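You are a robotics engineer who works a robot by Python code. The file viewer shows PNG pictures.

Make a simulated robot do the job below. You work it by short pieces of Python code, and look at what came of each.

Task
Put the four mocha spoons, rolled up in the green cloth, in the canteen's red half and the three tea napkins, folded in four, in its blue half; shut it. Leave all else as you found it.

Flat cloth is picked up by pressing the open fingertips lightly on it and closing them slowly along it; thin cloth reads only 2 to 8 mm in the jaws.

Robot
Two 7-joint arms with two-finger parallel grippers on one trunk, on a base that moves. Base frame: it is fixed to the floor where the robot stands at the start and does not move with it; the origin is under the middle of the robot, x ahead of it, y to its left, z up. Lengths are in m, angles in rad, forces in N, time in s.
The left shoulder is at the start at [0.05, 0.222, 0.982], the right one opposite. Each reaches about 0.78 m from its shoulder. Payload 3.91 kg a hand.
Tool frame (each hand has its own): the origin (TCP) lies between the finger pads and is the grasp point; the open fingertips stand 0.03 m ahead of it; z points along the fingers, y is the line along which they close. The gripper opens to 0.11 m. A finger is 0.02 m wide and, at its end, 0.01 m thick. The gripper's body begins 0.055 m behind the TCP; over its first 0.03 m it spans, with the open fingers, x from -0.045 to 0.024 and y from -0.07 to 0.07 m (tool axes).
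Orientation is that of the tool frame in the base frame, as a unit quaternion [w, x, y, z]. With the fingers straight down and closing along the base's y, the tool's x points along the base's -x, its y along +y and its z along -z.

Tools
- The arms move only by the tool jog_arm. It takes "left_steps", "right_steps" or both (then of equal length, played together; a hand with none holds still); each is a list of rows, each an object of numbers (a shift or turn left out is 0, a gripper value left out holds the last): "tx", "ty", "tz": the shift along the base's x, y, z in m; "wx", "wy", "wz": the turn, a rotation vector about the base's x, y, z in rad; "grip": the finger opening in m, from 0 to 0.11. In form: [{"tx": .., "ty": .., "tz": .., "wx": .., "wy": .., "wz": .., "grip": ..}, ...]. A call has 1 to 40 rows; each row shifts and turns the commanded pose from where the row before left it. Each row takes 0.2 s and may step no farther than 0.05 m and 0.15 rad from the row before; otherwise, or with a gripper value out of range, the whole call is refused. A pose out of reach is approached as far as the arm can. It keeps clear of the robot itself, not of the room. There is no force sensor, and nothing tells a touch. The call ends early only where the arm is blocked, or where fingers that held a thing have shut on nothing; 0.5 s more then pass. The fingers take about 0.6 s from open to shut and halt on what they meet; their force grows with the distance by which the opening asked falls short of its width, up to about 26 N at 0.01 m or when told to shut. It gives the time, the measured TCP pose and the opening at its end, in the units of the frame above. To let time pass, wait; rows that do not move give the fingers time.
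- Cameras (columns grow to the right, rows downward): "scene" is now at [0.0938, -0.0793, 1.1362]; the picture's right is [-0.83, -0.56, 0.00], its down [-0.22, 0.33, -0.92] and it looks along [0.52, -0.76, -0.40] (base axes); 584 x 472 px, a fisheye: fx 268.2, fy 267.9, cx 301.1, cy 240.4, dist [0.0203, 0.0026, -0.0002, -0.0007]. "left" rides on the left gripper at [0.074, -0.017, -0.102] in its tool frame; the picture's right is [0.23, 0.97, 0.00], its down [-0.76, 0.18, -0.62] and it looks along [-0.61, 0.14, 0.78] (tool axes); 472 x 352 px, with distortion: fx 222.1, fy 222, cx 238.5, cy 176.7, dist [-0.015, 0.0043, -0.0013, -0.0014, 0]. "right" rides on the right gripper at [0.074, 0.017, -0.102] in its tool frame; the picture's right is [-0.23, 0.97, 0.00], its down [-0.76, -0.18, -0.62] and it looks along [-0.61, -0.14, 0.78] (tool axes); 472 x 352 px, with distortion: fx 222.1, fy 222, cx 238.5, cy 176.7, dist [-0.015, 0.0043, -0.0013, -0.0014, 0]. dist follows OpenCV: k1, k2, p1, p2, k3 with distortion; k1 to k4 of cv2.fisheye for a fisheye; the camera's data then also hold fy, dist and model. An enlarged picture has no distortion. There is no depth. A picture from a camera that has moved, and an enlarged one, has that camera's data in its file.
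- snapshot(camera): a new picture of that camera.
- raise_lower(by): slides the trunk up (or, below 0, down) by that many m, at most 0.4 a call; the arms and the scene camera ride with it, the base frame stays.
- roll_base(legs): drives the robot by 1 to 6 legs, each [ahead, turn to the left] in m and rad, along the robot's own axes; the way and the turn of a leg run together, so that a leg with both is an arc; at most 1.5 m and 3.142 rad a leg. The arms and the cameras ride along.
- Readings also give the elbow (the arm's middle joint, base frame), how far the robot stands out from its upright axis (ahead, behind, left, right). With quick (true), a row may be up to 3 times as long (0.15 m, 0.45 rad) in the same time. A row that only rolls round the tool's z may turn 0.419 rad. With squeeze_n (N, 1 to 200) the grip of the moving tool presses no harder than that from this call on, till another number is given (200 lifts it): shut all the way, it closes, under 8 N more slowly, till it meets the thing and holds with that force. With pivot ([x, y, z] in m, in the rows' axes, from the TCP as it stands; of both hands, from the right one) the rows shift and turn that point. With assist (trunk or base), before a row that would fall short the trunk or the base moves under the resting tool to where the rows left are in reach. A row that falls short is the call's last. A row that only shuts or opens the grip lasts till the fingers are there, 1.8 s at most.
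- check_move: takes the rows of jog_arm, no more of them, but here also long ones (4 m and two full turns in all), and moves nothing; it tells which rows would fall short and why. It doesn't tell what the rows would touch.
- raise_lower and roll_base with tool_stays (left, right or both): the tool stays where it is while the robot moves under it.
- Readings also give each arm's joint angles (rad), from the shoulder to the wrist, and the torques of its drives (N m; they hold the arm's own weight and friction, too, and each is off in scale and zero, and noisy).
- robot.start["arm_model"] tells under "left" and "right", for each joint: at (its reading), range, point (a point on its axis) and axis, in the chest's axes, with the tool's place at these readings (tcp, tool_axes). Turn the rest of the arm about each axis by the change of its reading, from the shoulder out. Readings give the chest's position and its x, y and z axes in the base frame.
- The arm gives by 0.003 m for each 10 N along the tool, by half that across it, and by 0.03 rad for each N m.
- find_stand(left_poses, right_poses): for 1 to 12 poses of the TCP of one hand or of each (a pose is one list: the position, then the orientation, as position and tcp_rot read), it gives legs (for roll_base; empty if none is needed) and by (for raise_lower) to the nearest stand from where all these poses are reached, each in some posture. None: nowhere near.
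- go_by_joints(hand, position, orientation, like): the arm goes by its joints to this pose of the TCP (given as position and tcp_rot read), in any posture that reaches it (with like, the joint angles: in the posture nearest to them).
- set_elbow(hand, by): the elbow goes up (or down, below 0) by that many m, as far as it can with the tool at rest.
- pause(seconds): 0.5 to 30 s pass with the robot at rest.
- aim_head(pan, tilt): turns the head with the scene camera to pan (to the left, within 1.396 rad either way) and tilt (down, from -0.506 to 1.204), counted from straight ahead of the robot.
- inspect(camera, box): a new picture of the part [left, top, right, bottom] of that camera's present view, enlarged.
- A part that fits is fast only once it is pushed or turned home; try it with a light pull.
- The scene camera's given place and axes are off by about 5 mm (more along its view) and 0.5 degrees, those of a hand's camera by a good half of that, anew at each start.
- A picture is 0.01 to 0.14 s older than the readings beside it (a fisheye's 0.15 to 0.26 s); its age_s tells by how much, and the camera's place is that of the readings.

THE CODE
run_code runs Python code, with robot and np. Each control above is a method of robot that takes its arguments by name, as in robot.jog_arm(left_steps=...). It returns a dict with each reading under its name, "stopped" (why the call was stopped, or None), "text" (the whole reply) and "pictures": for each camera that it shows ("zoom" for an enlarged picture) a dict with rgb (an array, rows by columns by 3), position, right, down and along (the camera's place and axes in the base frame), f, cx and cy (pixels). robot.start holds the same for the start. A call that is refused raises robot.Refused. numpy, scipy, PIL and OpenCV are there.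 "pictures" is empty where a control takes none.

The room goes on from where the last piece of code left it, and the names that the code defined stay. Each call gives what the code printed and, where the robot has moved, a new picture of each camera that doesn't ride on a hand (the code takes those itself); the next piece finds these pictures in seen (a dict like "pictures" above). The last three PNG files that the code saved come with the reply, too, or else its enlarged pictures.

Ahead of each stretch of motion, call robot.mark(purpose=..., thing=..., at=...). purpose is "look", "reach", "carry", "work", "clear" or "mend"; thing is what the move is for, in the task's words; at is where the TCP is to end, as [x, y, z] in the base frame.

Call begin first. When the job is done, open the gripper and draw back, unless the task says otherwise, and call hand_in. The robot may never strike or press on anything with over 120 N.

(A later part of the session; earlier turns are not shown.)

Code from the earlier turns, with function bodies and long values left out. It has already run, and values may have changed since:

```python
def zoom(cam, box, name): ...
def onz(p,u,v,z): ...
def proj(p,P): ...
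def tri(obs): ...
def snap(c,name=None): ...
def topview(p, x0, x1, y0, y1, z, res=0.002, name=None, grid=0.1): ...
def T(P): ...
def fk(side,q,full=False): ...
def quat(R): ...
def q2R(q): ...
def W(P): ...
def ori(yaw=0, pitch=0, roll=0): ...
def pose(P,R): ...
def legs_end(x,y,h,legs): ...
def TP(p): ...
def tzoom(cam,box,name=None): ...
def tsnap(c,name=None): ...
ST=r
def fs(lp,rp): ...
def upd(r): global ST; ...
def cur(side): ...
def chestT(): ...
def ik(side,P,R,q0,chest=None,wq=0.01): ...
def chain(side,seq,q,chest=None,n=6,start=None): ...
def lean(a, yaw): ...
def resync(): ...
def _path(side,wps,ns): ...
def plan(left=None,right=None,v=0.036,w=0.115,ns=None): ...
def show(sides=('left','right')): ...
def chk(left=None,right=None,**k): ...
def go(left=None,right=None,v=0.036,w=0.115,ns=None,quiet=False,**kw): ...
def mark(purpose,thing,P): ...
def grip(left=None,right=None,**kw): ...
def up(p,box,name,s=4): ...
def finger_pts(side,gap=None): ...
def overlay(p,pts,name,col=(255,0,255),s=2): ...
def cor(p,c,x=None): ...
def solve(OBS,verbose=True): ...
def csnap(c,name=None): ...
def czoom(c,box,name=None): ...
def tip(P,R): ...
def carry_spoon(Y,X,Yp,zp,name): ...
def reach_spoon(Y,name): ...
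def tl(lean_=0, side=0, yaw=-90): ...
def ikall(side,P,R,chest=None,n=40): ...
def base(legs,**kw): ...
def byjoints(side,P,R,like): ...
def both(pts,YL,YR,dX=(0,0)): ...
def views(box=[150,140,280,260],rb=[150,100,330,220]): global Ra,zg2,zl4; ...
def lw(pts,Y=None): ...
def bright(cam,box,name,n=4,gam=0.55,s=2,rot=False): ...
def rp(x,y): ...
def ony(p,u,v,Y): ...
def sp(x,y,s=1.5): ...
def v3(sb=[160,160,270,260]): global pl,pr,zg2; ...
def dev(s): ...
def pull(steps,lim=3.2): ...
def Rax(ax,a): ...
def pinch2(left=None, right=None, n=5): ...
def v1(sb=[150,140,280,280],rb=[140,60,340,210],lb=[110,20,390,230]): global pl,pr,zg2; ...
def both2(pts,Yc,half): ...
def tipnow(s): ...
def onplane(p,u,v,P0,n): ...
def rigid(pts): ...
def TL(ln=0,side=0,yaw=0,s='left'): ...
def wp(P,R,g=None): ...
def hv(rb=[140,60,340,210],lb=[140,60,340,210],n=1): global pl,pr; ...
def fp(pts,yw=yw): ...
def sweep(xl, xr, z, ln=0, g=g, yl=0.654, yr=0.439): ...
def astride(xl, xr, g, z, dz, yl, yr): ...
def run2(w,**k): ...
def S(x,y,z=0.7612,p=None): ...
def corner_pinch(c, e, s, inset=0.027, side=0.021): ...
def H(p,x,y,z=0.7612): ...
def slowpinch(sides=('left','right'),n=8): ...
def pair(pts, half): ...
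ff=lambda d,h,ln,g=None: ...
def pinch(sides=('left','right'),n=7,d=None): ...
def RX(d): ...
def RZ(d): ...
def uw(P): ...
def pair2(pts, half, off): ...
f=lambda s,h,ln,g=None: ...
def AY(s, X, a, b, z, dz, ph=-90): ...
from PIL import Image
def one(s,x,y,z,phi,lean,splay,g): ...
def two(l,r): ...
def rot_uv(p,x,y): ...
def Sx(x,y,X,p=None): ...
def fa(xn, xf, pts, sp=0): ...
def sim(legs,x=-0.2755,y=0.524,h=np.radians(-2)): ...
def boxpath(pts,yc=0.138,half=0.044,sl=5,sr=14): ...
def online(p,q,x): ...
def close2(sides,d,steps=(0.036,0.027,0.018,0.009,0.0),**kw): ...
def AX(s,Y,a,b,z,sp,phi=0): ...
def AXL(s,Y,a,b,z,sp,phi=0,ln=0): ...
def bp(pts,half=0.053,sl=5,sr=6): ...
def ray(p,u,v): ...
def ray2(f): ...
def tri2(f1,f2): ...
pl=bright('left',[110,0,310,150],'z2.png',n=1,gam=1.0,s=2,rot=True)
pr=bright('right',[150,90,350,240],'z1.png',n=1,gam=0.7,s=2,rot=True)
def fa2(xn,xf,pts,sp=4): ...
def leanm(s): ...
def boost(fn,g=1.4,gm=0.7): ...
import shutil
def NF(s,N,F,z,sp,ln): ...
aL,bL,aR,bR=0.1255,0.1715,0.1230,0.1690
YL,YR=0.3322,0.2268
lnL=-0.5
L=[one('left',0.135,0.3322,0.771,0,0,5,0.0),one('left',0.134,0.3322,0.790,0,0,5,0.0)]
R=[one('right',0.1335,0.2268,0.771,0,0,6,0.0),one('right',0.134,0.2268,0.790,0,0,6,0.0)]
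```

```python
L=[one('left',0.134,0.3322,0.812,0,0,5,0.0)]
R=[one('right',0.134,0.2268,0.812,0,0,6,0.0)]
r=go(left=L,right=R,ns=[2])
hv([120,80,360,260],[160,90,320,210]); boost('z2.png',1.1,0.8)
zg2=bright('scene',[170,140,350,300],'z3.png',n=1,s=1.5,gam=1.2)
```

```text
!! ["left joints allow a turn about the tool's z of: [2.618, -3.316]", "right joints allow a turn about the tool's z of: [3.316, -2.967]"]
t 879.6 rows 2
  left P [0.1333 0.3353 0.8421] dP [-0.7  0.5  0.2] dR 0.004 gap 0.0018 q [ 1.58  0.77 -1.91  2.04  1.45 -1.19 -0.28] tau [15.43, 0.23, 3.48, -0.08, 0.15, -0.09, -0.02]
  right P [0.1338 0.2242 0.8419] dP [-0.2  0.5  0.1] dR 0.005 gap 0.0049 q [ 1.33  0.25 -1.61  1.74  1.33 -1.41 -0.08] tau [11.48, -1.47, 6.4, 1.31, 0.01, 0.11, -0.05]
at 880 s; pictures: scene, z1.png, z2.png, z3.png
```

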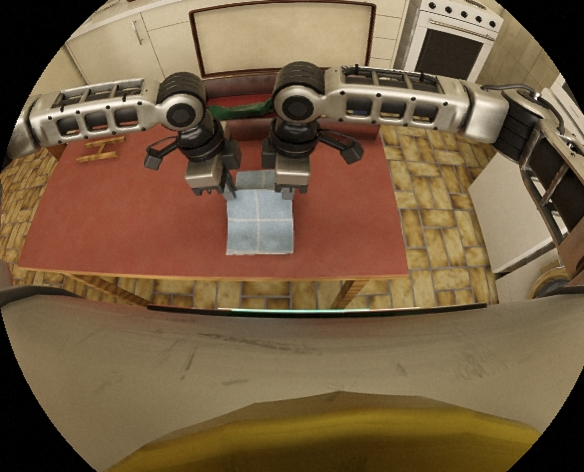

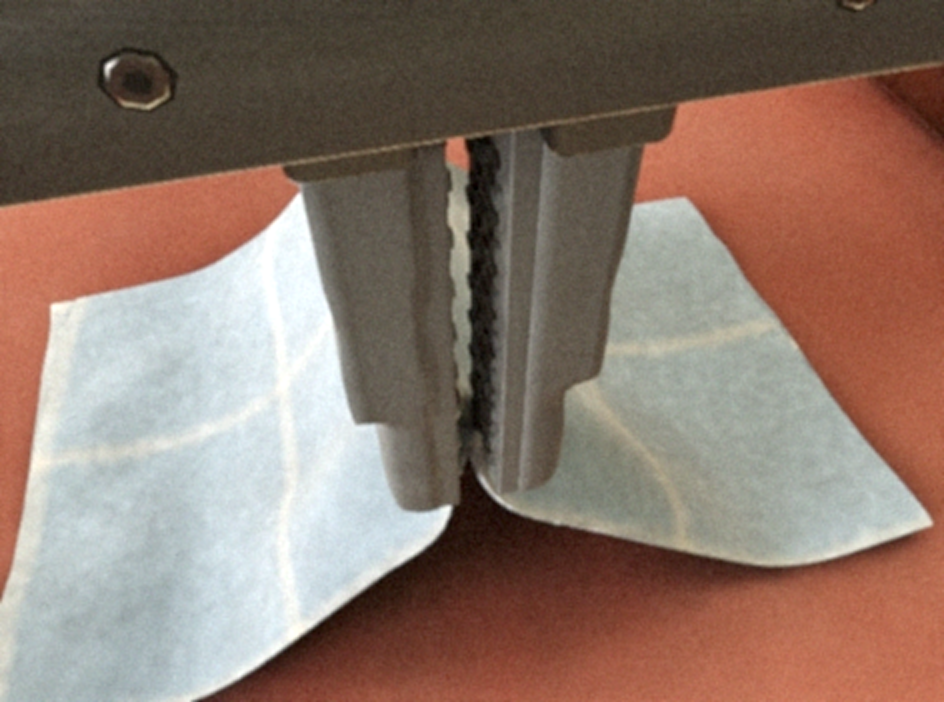

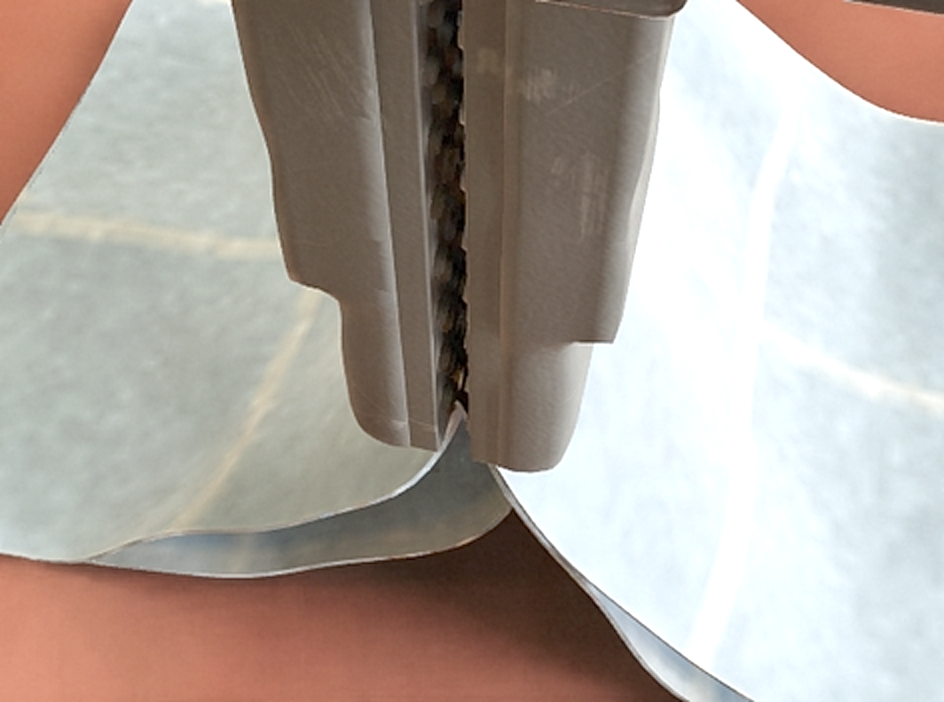

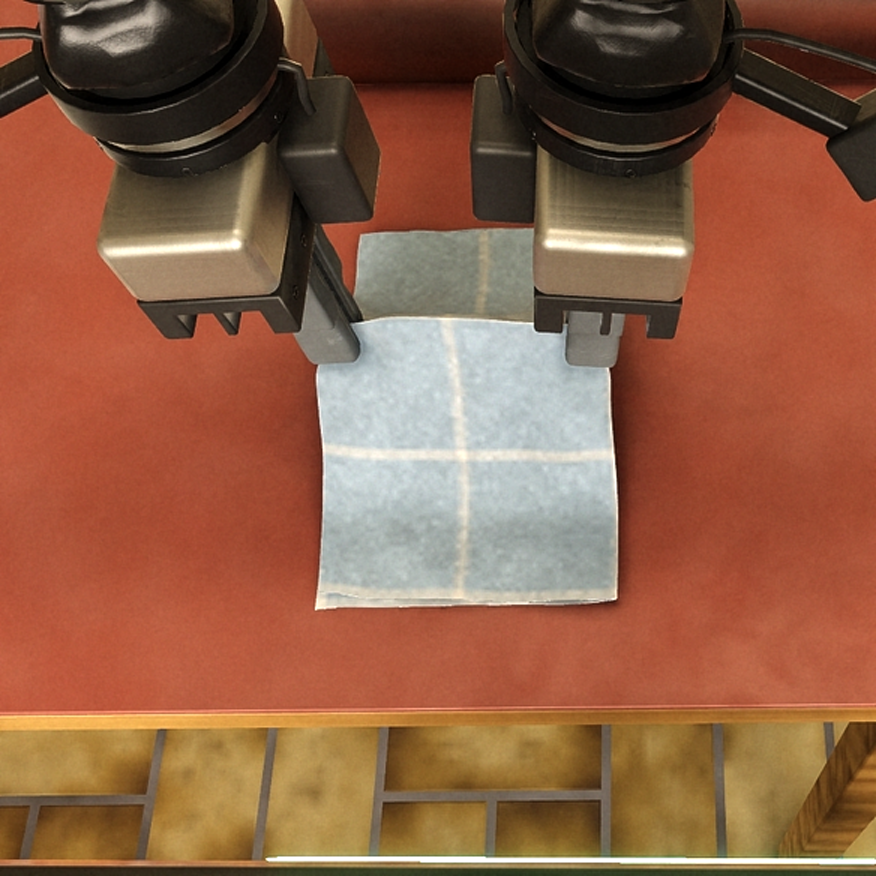

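```python
mark('mend','blue tea napkin',(0.132,0.334,0.815))
L=[one('left',0.1335,0.3322,0.806,0,0,5,0.0),one('left',0.132,0.3322,0.804,0,0,5,0.036)]
r=go(left=L,ns=[1,3])
hv([120,80,360,260],[140,70,340,220]); boost('z2.png',1.0,0.85)
zg2=bright('scene',[170,140,350,300],'z3.png',n=1,s=1.5,gam=1.2)
```

```text
!! ["left joints allow a turn about the tool's z of: [2.618, -3.316]"]
t 880.6 rows 4
  left P [0.132  0.3352 0.8337] dP [ 0.   0.4 -0.2] dR 0.003 gap 0.0364 q [ 1.56  0.77 -1.92  2.03  1.43 -1.18 -0.28] tau [15.17, -0.68, 3.71, 0.02, -0.07, 0.14, 0.1]
at 881 s; pictures: scene, z1.png, z2.png, z3.png
```

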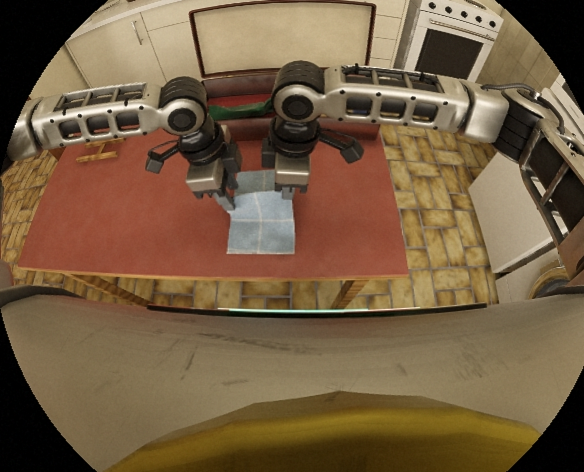

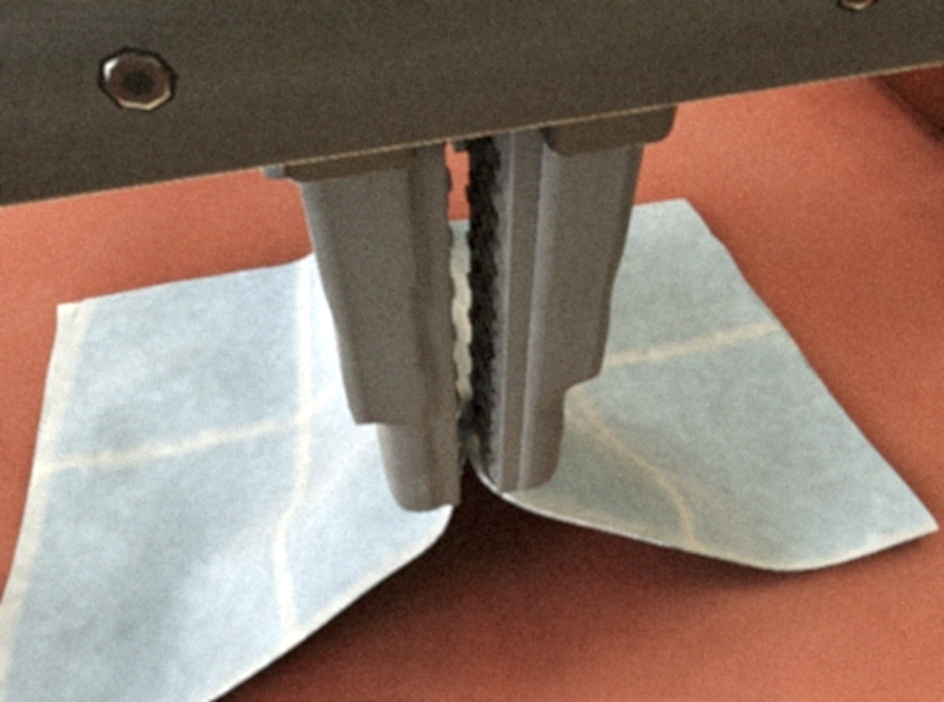

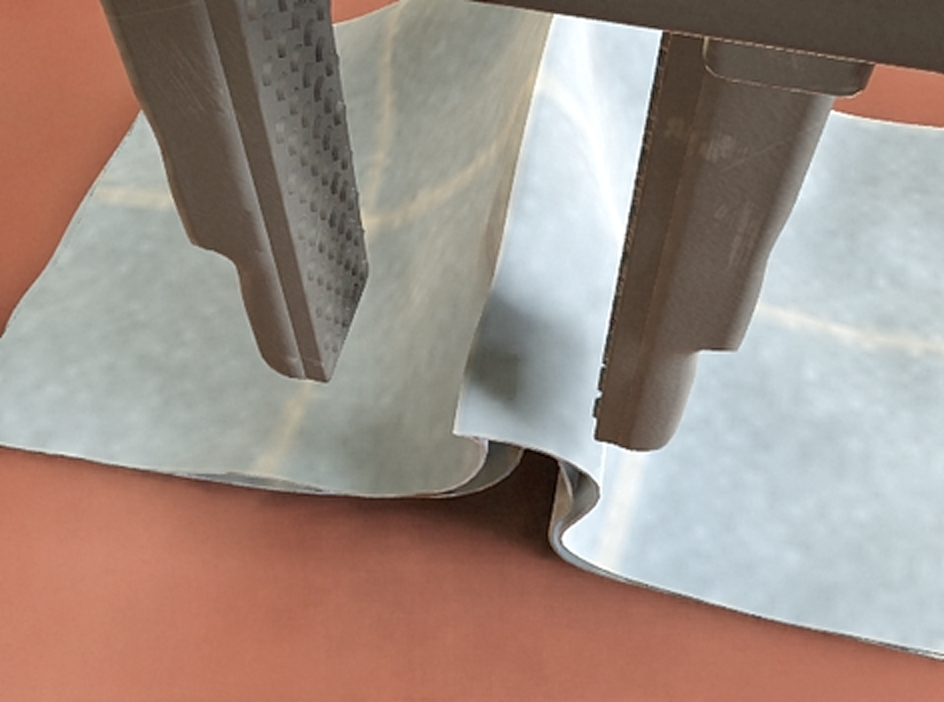

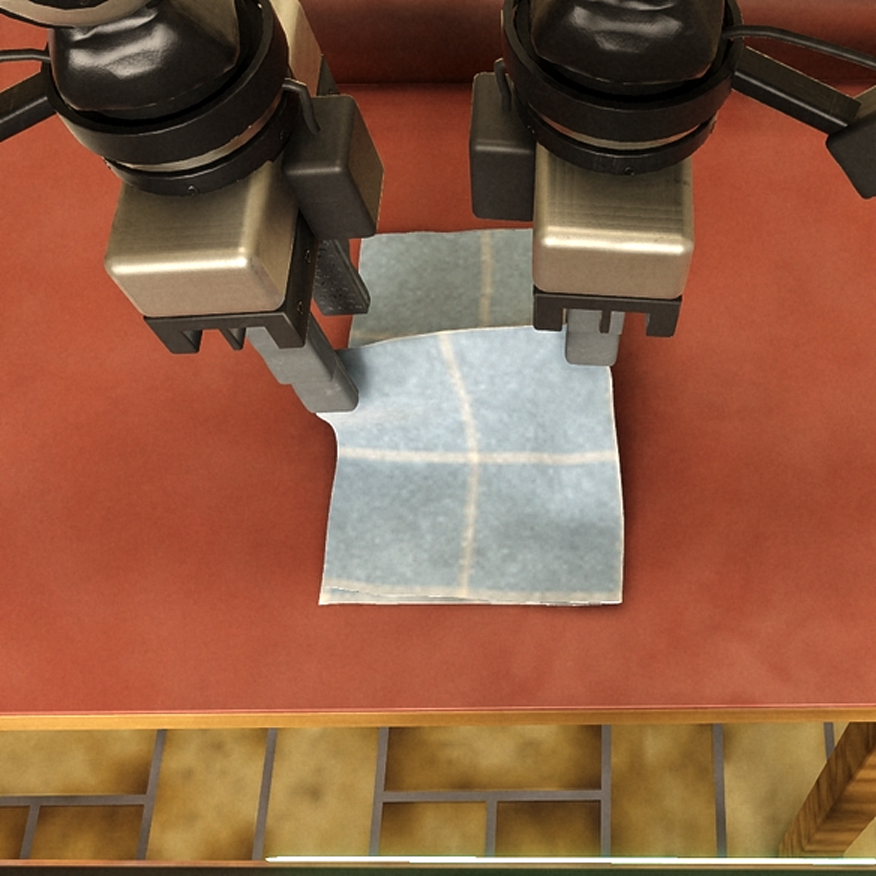

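```python
pl_w=pl
for nm,a,b in [('bulge',(600,492),(317,414)),('nearline',(608,572),(337,455)),('farline',(262,478),(349,338))]:
    print(nm,tri2(lambda z:H(pl_w,*a,z),lambda z:S(*b,z)))
for z in (0.785,0.79,0.795,0.80): print(z,H(pl_w,455,433,z),H(pl_w,500,265,z),H(pl_w,555,530,z),H(pl_w,487,445,z))
hv([120,80,360,260],[195,95,265,147.5]); boost('z2.png',1.15,0.65)
zg3=bright('scene',[215,185,275,235],'z3.png',n=1,s=1.5,gam=1.2)
```

```text
bulge (array([0.1108, 0.3429, 0.7907]), 0.0029)
nearline (array([0.1067, 0.3411, 0.7619]), 0.0028)
farline (array([0.1657, 0.3409, 0.7669]), 0.0038)
0.785 [0.1352 0.3342 0.785 ] [0.1356 0.2991 0.785 ] [0.1173 0.3463 0.785 ] [0.1299 0.3351 0.785 ]
0.79 [0.1346 0.3371 0.79  ] [0.1349 0.3033 0.79  ] [0.1172 0.3488 0.79  ] [0.1294 0.3379 0.79  ]
0.795 [0.1339 0.34   0.795 ] [0.1342 0.3074 0.795 ] [0.1171 0.3513 0.795 ] [0.1289 0.3408 0.795 ]
0.8 [0.1332 0.3429 0.8   ] [0.1335 0.3115 0.8   ] [0.1171 0.3537 0.8   ] [0.1284 0.3436 0.8   ]
at 881 s; pictures: z1.png, z2.png, z3.png
```

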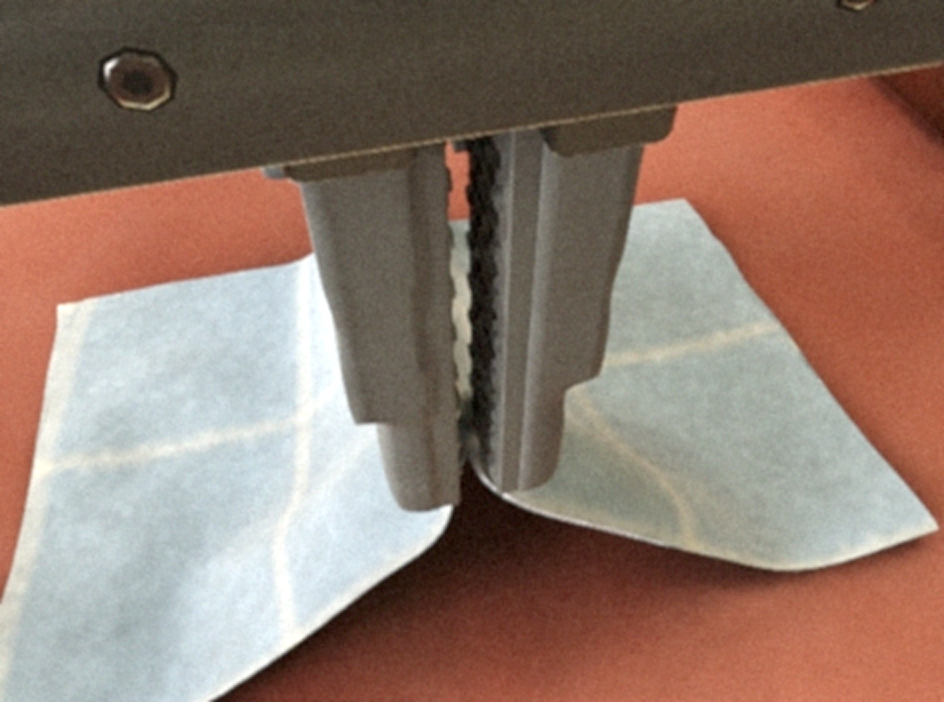

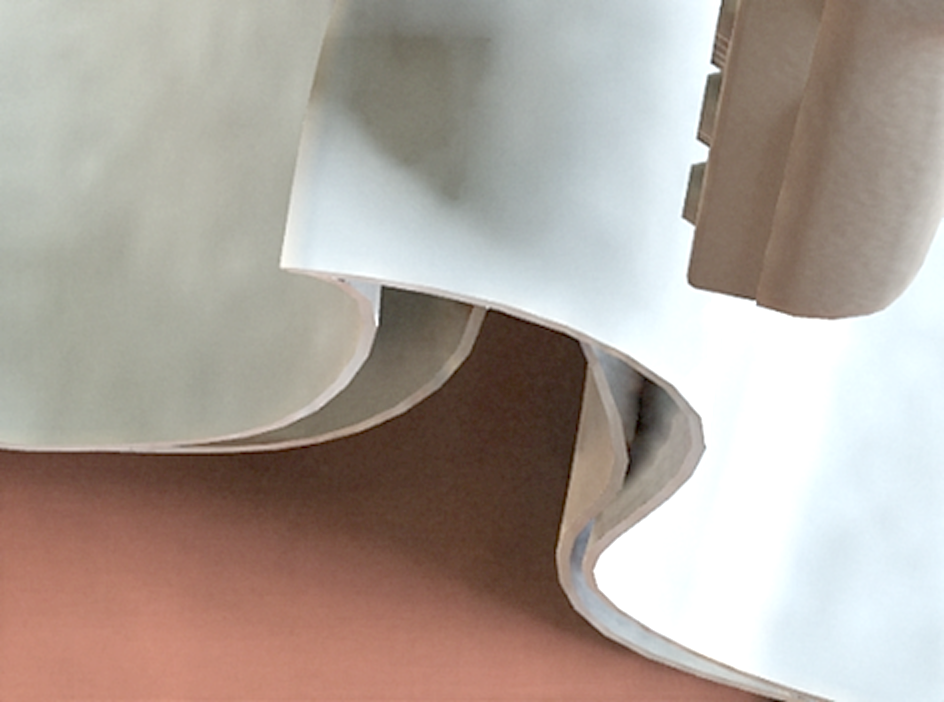

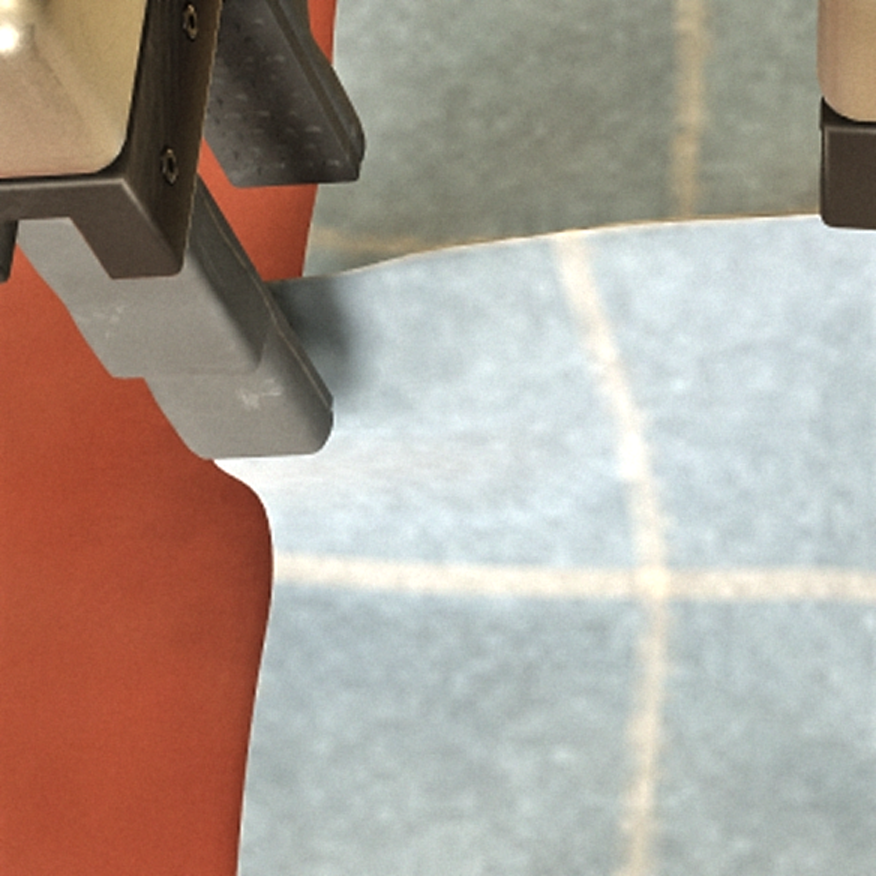

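```python
Yg=0.3312
L=[AXL('left',Yg,0.1055,0.146,0.802,5),AXL('left',Yg,0.1055,0.146,0.785,5)]+[AXL('left',Yg,0.1055+d,0.146-0.2*d,0.785+0.08*d,5) for d in (0.006,0.012,0.018,0.023)]
r=go(left=L,ns=[1,2,1,1,1,1])
hv([120,80,360,260],[180,95,300,185]); boost('z2.png',1.1,0.7)
zg2=bright('scene',[170,140,350,300],'z3.png',n=1,s=1.5,gam=1.2)
```

```text
!! ["left joints allow a turn about the tool's z of: [2.618, -3.316]"]
t 882.2 rows 7
  left P [0.1342 0.335  0.8165] dP [-0.8  1.2 -0.2] dR 0.004 gap 0.0115 q [ 1.52  0.75 -1.93  2.    1.4  -1.15 -0.28] tau [15.06, 0.04, 3.73, 0.23, 0.09, 0.03, -0.02]
at 882 s; pictures: scene, z1.png, z2.png, z3.png
```

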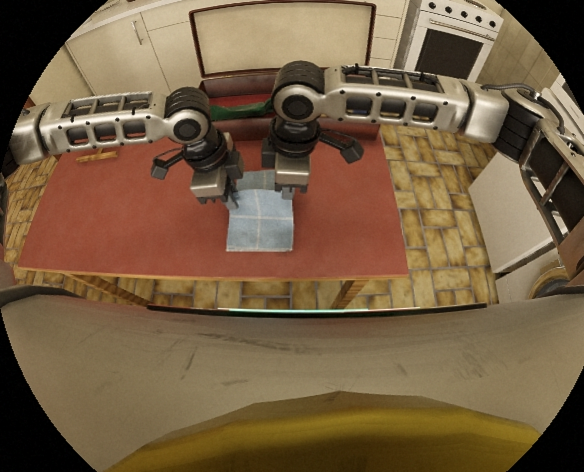

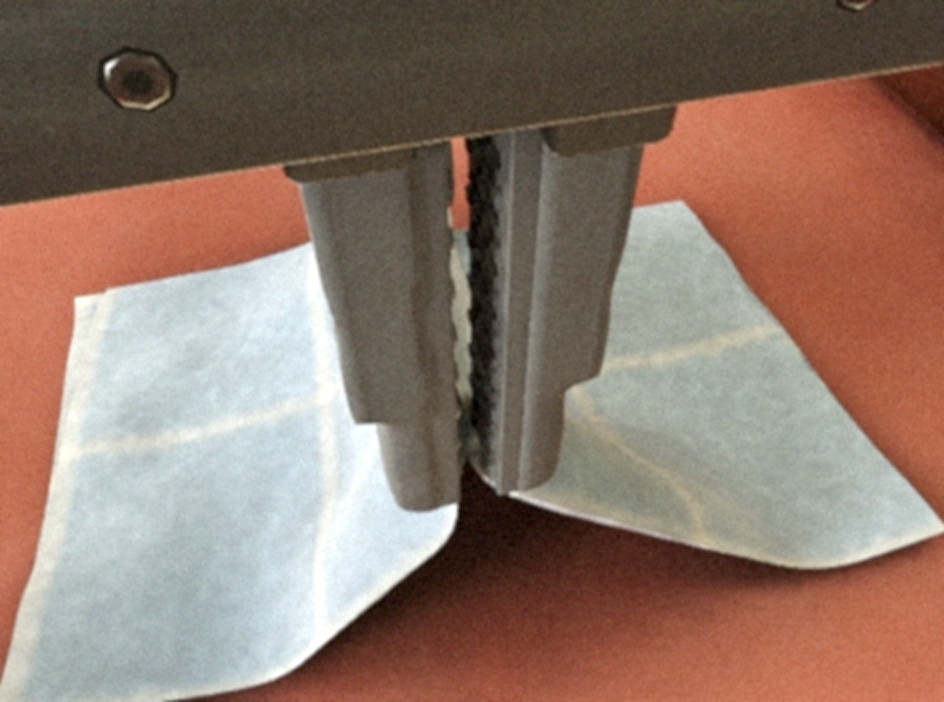

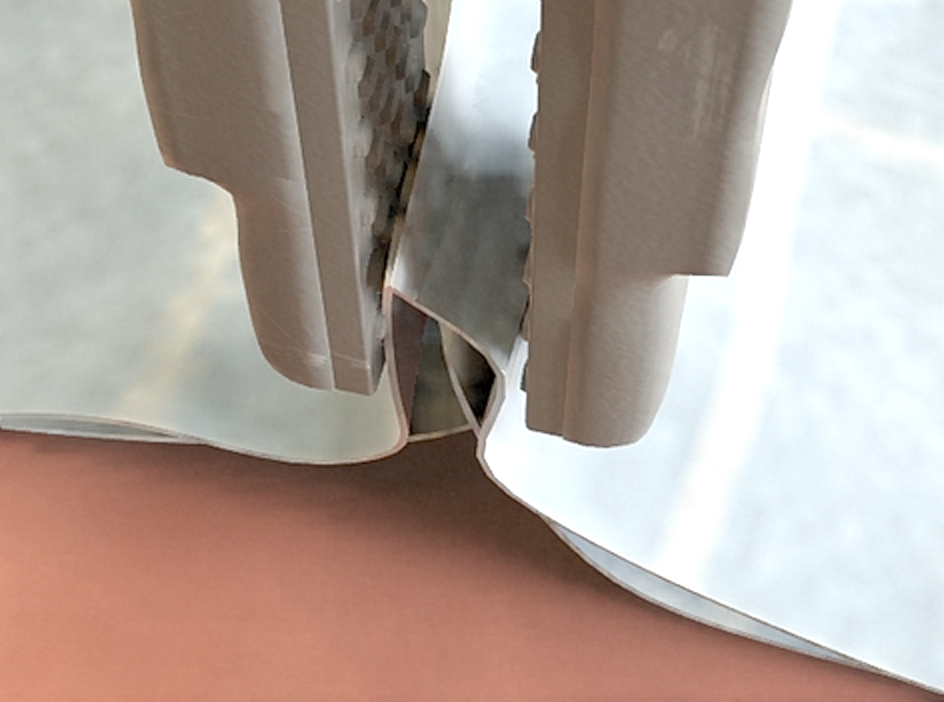

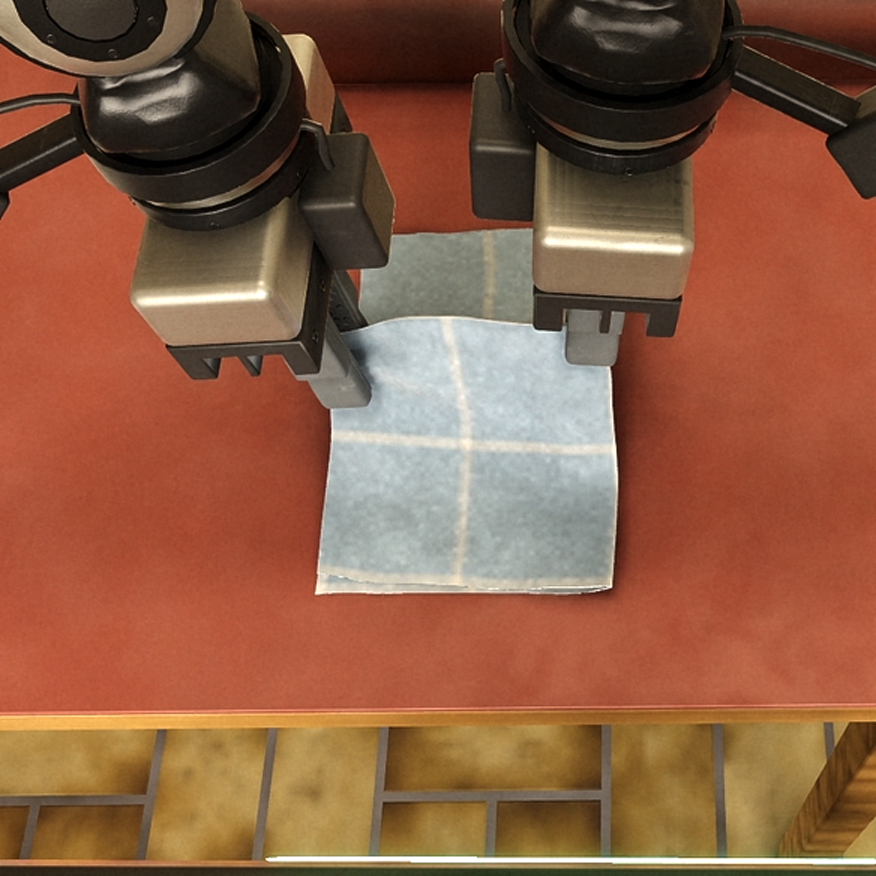

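```python
r=close2(['left'],{'left':np.array([-0.001,0,0])},steps=(0.006,0.0))
hv([120,80,360,260],[180,95,300,185]); boost('z2.png',1.1,0.7); shutil.copy('z2.png','z1.png')
if ST['left_finger_gap']>0.0024:
    mark('carry','blue tea napkin',(0.134,0.28,0.85))
    r=go(left=[one('left',0.134,0.3318,0.802,0,0,5,0.0),one('left',0.134,0.3318,0.814,0,0,5,0.0)],right=[one('right',0.134,0.2268,0.816,0,0,6,0.0),one('right',0.134,0.2268,0.823,0,0,6,0.0)],ns=[1,1])
    a=Image.open('z1.png').copy()
    hv([120,80,360,260],[160,90,320,210]); boost('z2.png',1.1,0.8); a.save('z1.png')
zg2=bright('scene',[170,140,350,300],'z3.png',n=1,s=1.5,gam=1.2)
```

```text
!! ["left joints allow a turn about the tool's z of: [2.618, -3.316]"]
t 883.4 rows 2
  left P [0.1335 0.3348 0.8165] dP [-0.4  1.  -0.2] dR 0.004 gap 0.0028 q [ 1.52  0.75 -1.93  2.    1.4  -1.15 -0.28] tau [15.73, -0.15, 3.79, 0.36, 0.07, 0.02, 0.04]
  !! ["left joints allow a turn about the tool's z of: [2.618, -3.316]", "right joints allow a turn about the tool's z of: [3.316, -2.967]"]
t 884.2 rows 2
  left P [0.1332 0.3356 0.8444] dP [-0.8  1.2  0.5] dR 0.003 gap 0.0028 q [ 1.57  0.78 -1.89  2.04  1.45 -1.2  -0.29] tau [15.39, -0.37, 3.79, -0.07, 0.14, 0.0, -0.06]
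  right P [0.1337 0.2243 0.8521] dP [-0.3  0.7 -0.7] dR 0.003 gap 0.0049 q [ 1.35  0.25 -1.59  1.75  1.35 -1.43 -0.08] tau [11.06, -0.71, 6.29, 1.34, 0.0, 0.14, 0.0]
at 884 s; pictures: scene, z2.png, z1.png, z3.png
```

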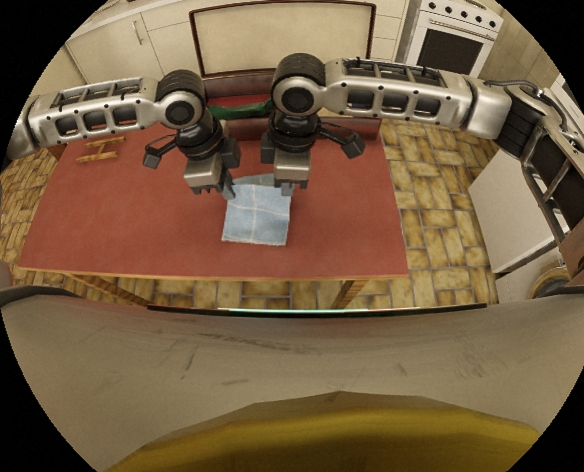

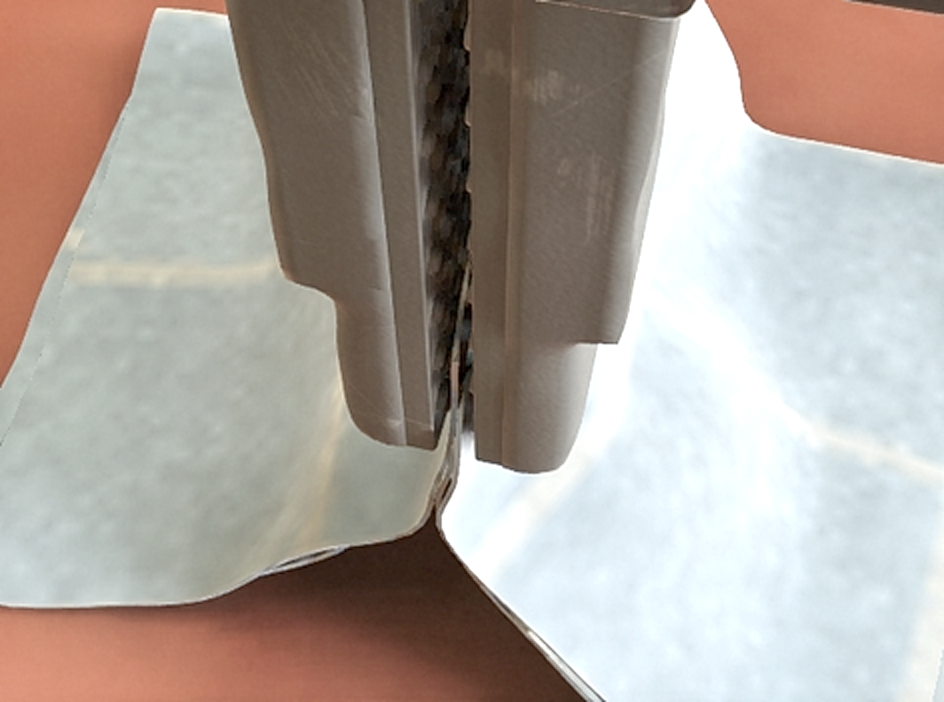

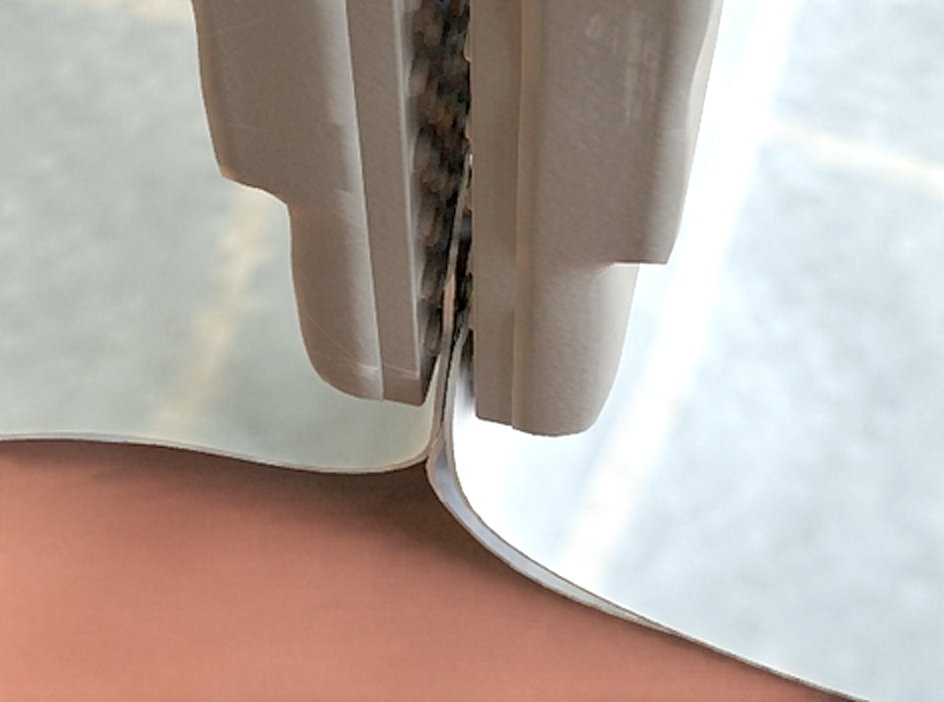

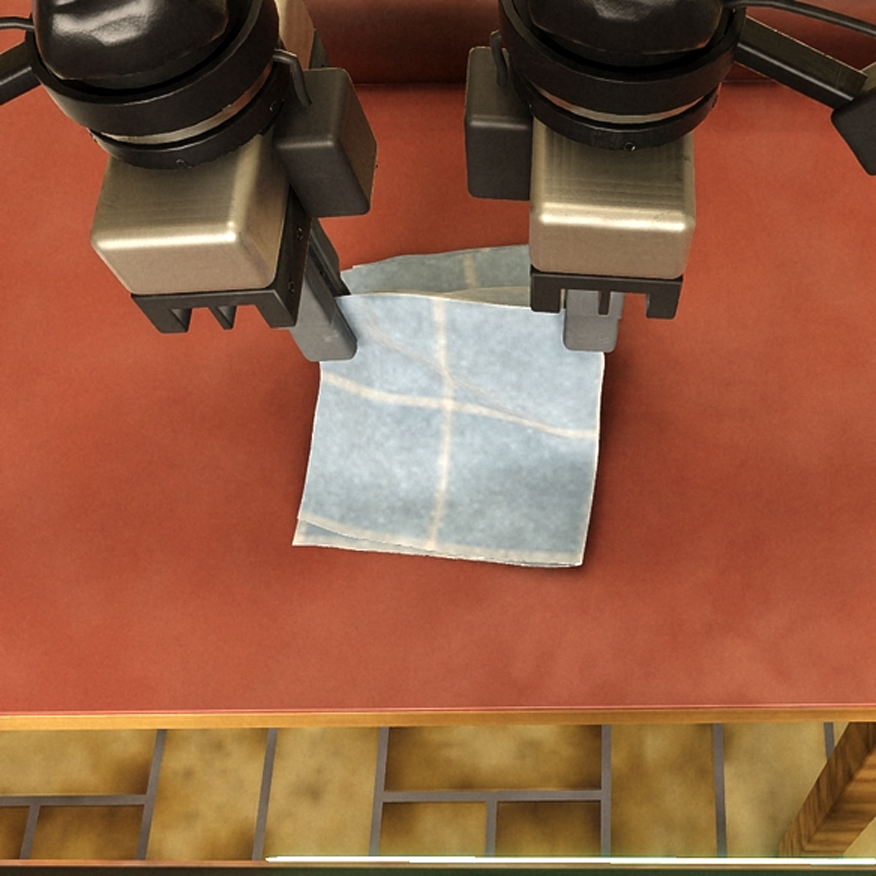

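```python
print('near L top',S(299,517,0.7625),'near L low',S(293,545,0.761),'near R',S(583,565,0.766))
hv([60,60,420,330],[60,60,420,330])
print('near line L',tri2(lambda z:S(320,373,z),lambda z:H(pl,500,480,z)))
```

```text
near L top [0.0748 0.3548 0.7625] near L low [0.0623 0.3563 0.761 ] near R [0.0503 0.2317 0.766 ]
near line L (array([0.1219, 0.3346, 0.8143]), 0.0139)
at 884 s; pictures: z1.png, z2.png
```

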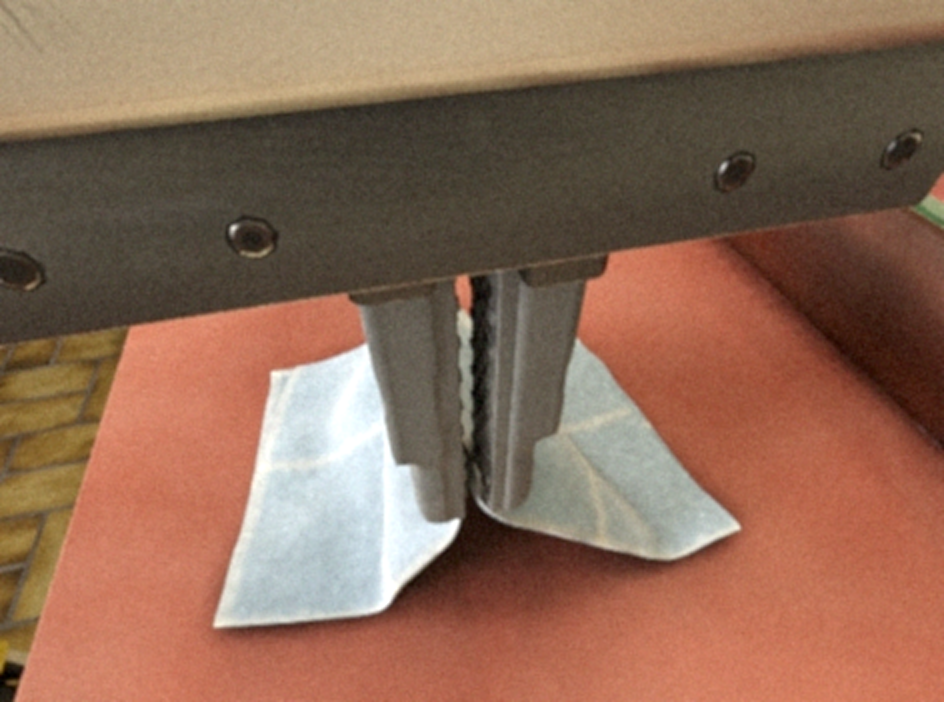

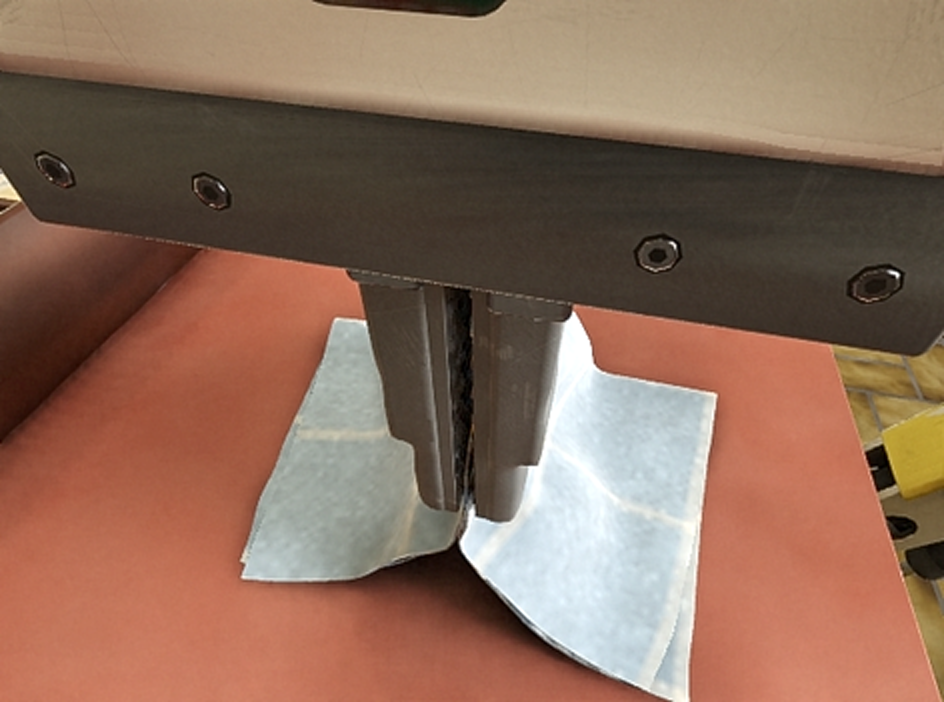

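```python
def bq(pts,half=0.052,sl=5,sr=6):
    # pts: (x,y,z,lean,grip,dxL,dzL): right tip at x,z ; left tip offset
    L=[one('left',x+dx,y+half,z+dz,0,ln,sl,g) for x,y,z,ln,g,dx,dz in pts]
    R=[one('right',x,y-half,z,0,ln,sr,g) for x,y,z,ln,g,dx,dz in pts]
    return dict(left=L,right=R)
mark('carry','blue tea napkin',(0.45,0.142,0.95))
p=bq([(0.135,0.277,0.852,2,0,0,-0.016),(0.142,0.268,0.888,5,0,0,-0.017),(0.160,0.252,0.925,10,0,0,-0.017)])
r=chk(**p); print(r['text'][:100])
r=go(**p,ns=[2,2,2])
hv([60,60,420,330],[60,60,420,330])
zg2=bright('scene',[190,110,370,270],'z3.png',n=1,s=1.5,gam=1.2)
```

```text
5 rows: every row is in reach
every row is in reach
  !! ["left joints allow a turn about the tool's z of: [2.793, -3.142]", "right joints allow a turn about the tool's z of: [3.142, -2.967]"]
t 886.1 rows 6
  left P [0.1547 0.3074 0.9378] dP [-0.1  0.8  0.4] dR 0.002 gap 0.0028 q [ 1.76  0.72 -1.78  2.1   1.5  -1.31 -0.18] tau [14.92, -0.06, 4.15, -0.74, -0.23, 0.25, -0.04]
  right P [0.1547 0.1978 0.9542] dP [-0.2  0.9 -0.2] dR 0.007 gap 0.0049 q [ 1.54  0.34 -1.48  1.9   1.4  -1.55 -0.04] tau [11.0, -0.67, 6.3, 0.13, -0.23, 0.18, 0.03]
at 888 s; pictures: scene, z1.png, z2.png, z3.png
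```

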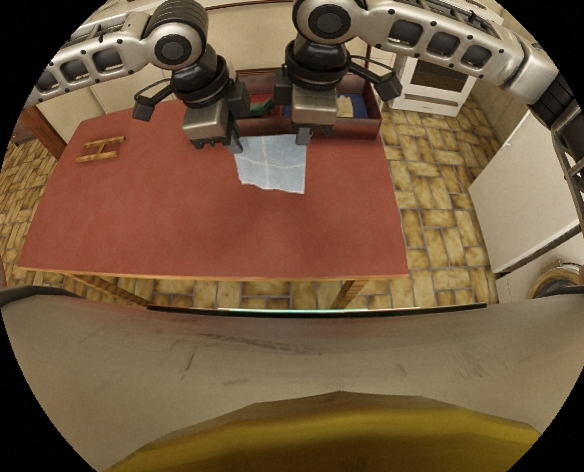

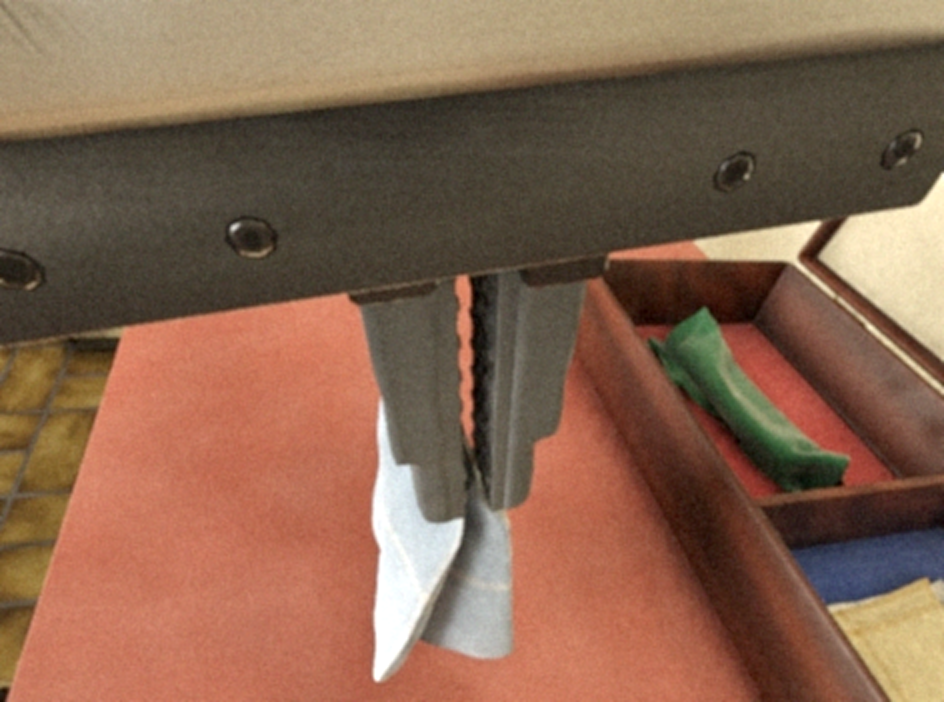

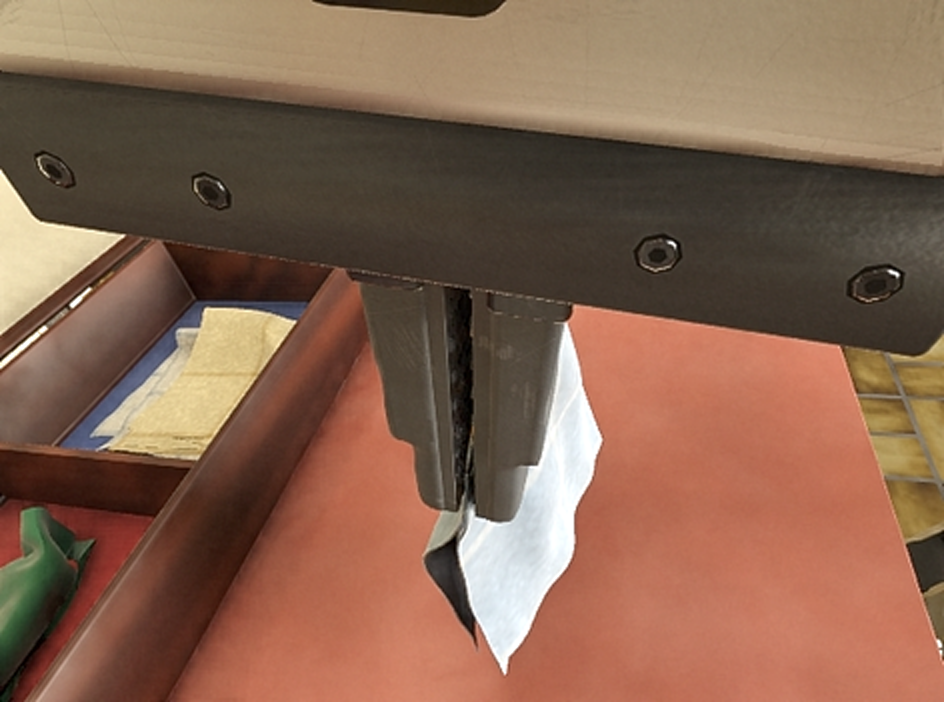

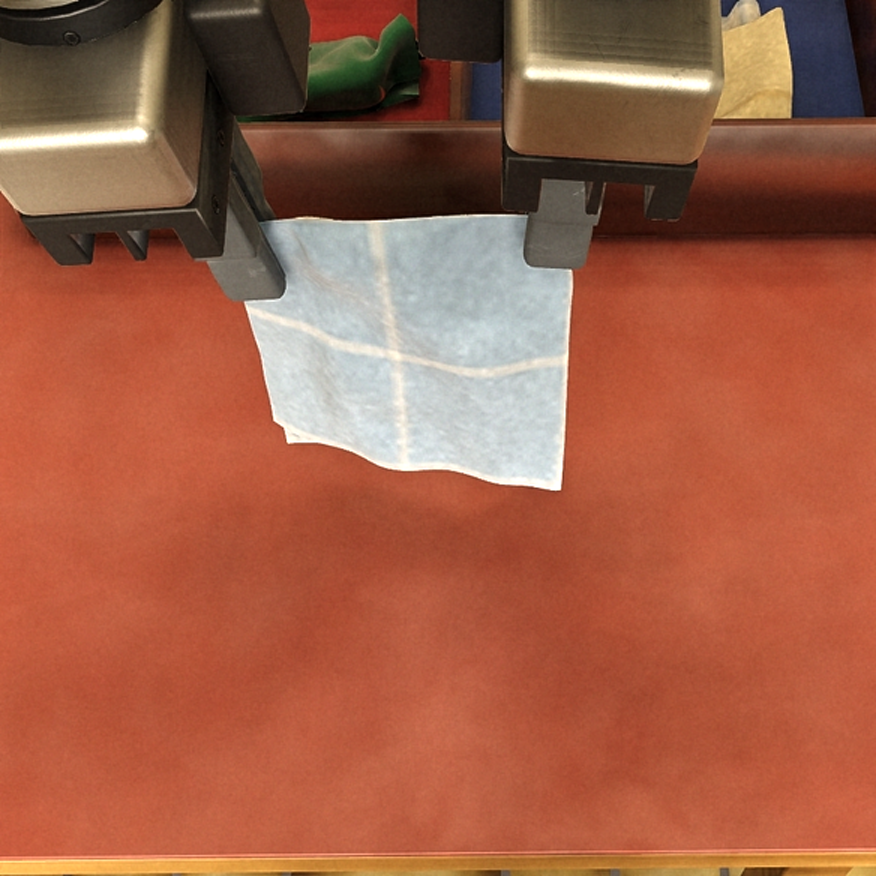

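```python
print('nearR',tri2(lambda z:S(560,489,z),lambda z:H(pr,380,682,z)),tri2(lambda z:H(pl,602,440,z),lambda z:H(pr,380,682,z)))
print('nearL low',tri2(lambda z:S(288,443,z),lambda z:H(pl,505,677,z)))
print('nearL top',tri2(lambda z:S(274,422,z),lambda z:H(pl,505,677,z)))
print('farL',[H(pl,478,650,z) for z in (0.80,0.81,0.82)])
print('farR',[H(pr,512,655,z) for z in (0.81,0.82,0.83)])
print('crest',Sx(300,217,0.157),Sx(500,214,0.157))
print('yellow',H(pl,205,308,0.785),H(pl,105,448,0.785),H(pl,92,436,0.778),H(pl,180,330,0.778))
```

```text
nearR (array([0.1398, 0.1991, 0.8018]), 0.002) (array([0.1375, 0.1981, 0.807 ]), 0.0047)
nearL low (array([0.1618, 0.3163, 0.8044]), 0.0001)
nearL top (array([0.1603, 0.3199, 0.8192]), 0.0029)
farL [array([0.1752, 0.3067, 0.8   ]), array([0.1728, 0.3103, 0.81  ]), array([0.1705, 0.3139, 0.82  ])]
farR [array([0.1933, 0.1983, 0.81  ]), array([0.1903, 0.1947, 0.82  ]), array([0.1872, 0.1911, 0.83  ])]
crest [0.157  0.2848 0.9336] [0.157  0.2187 0.9345]
yellow [0.4697 0.0662 0.785 ] [0.4483 0.2173 0.785 ] [0.4765 0.2035 0.778 ] [0.4845 0.0874 0.778 ]
at 888 s; pictures: none, as the robot has not moved
```

```python
p=bq([(0.25,0.20,0.978,22,0,0,-0.017),(0.39,0.145,0.982,36,0,0.001,-0.017),(0.465,0.141,0.958,45,0,0.002,-0.017),(0.489,0.141,0.932,48,0,0.002,-0.017)])
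r=chk(**p); print(r['text'][:300])
if 'every row' in r['text']:
    r=go(**p,v=0.03)
    hv([60,60,420,330],[60,60,420,330])
    zg2=bright('scene',[230,40,410,180],'z3.png',n=1,s=1.5,gam=1.2)
```

```text
13 rows: every row is in reach
every row is in reach
  !! ["left joints allow a turn about the tool's z of: [2.618, -4.189]", "right joints allow a turn about the tool's z of: [4.538, -2.443]"]
t 890.8 rows 14
  left P [0.4682 0.1955 0.9349] dP [-0.5 -0.1 -0.1] dR 0.001 gap 0.0028 q [ 1.55 -0.01 -1.81  0.75  1.05 -0.78 -0.51] tau [24.13, 0.28, 2.46, -1.09, -0.58, 0.45, 0.09]
  right P [0.4667 0.0868 0.9514] dP [-0.2  0.9 -0.6] dR 0.006 gap 0.0049 q [ 1.47  0.32 -1.54  1.03  0.93 -0.85 -0.69] tau [14.9, -0.36, 5.81, 0.66, -0.55, 0.66, 0.01]
at 891 s; pictures: scene, z1.png, z2.png, z3.png
```

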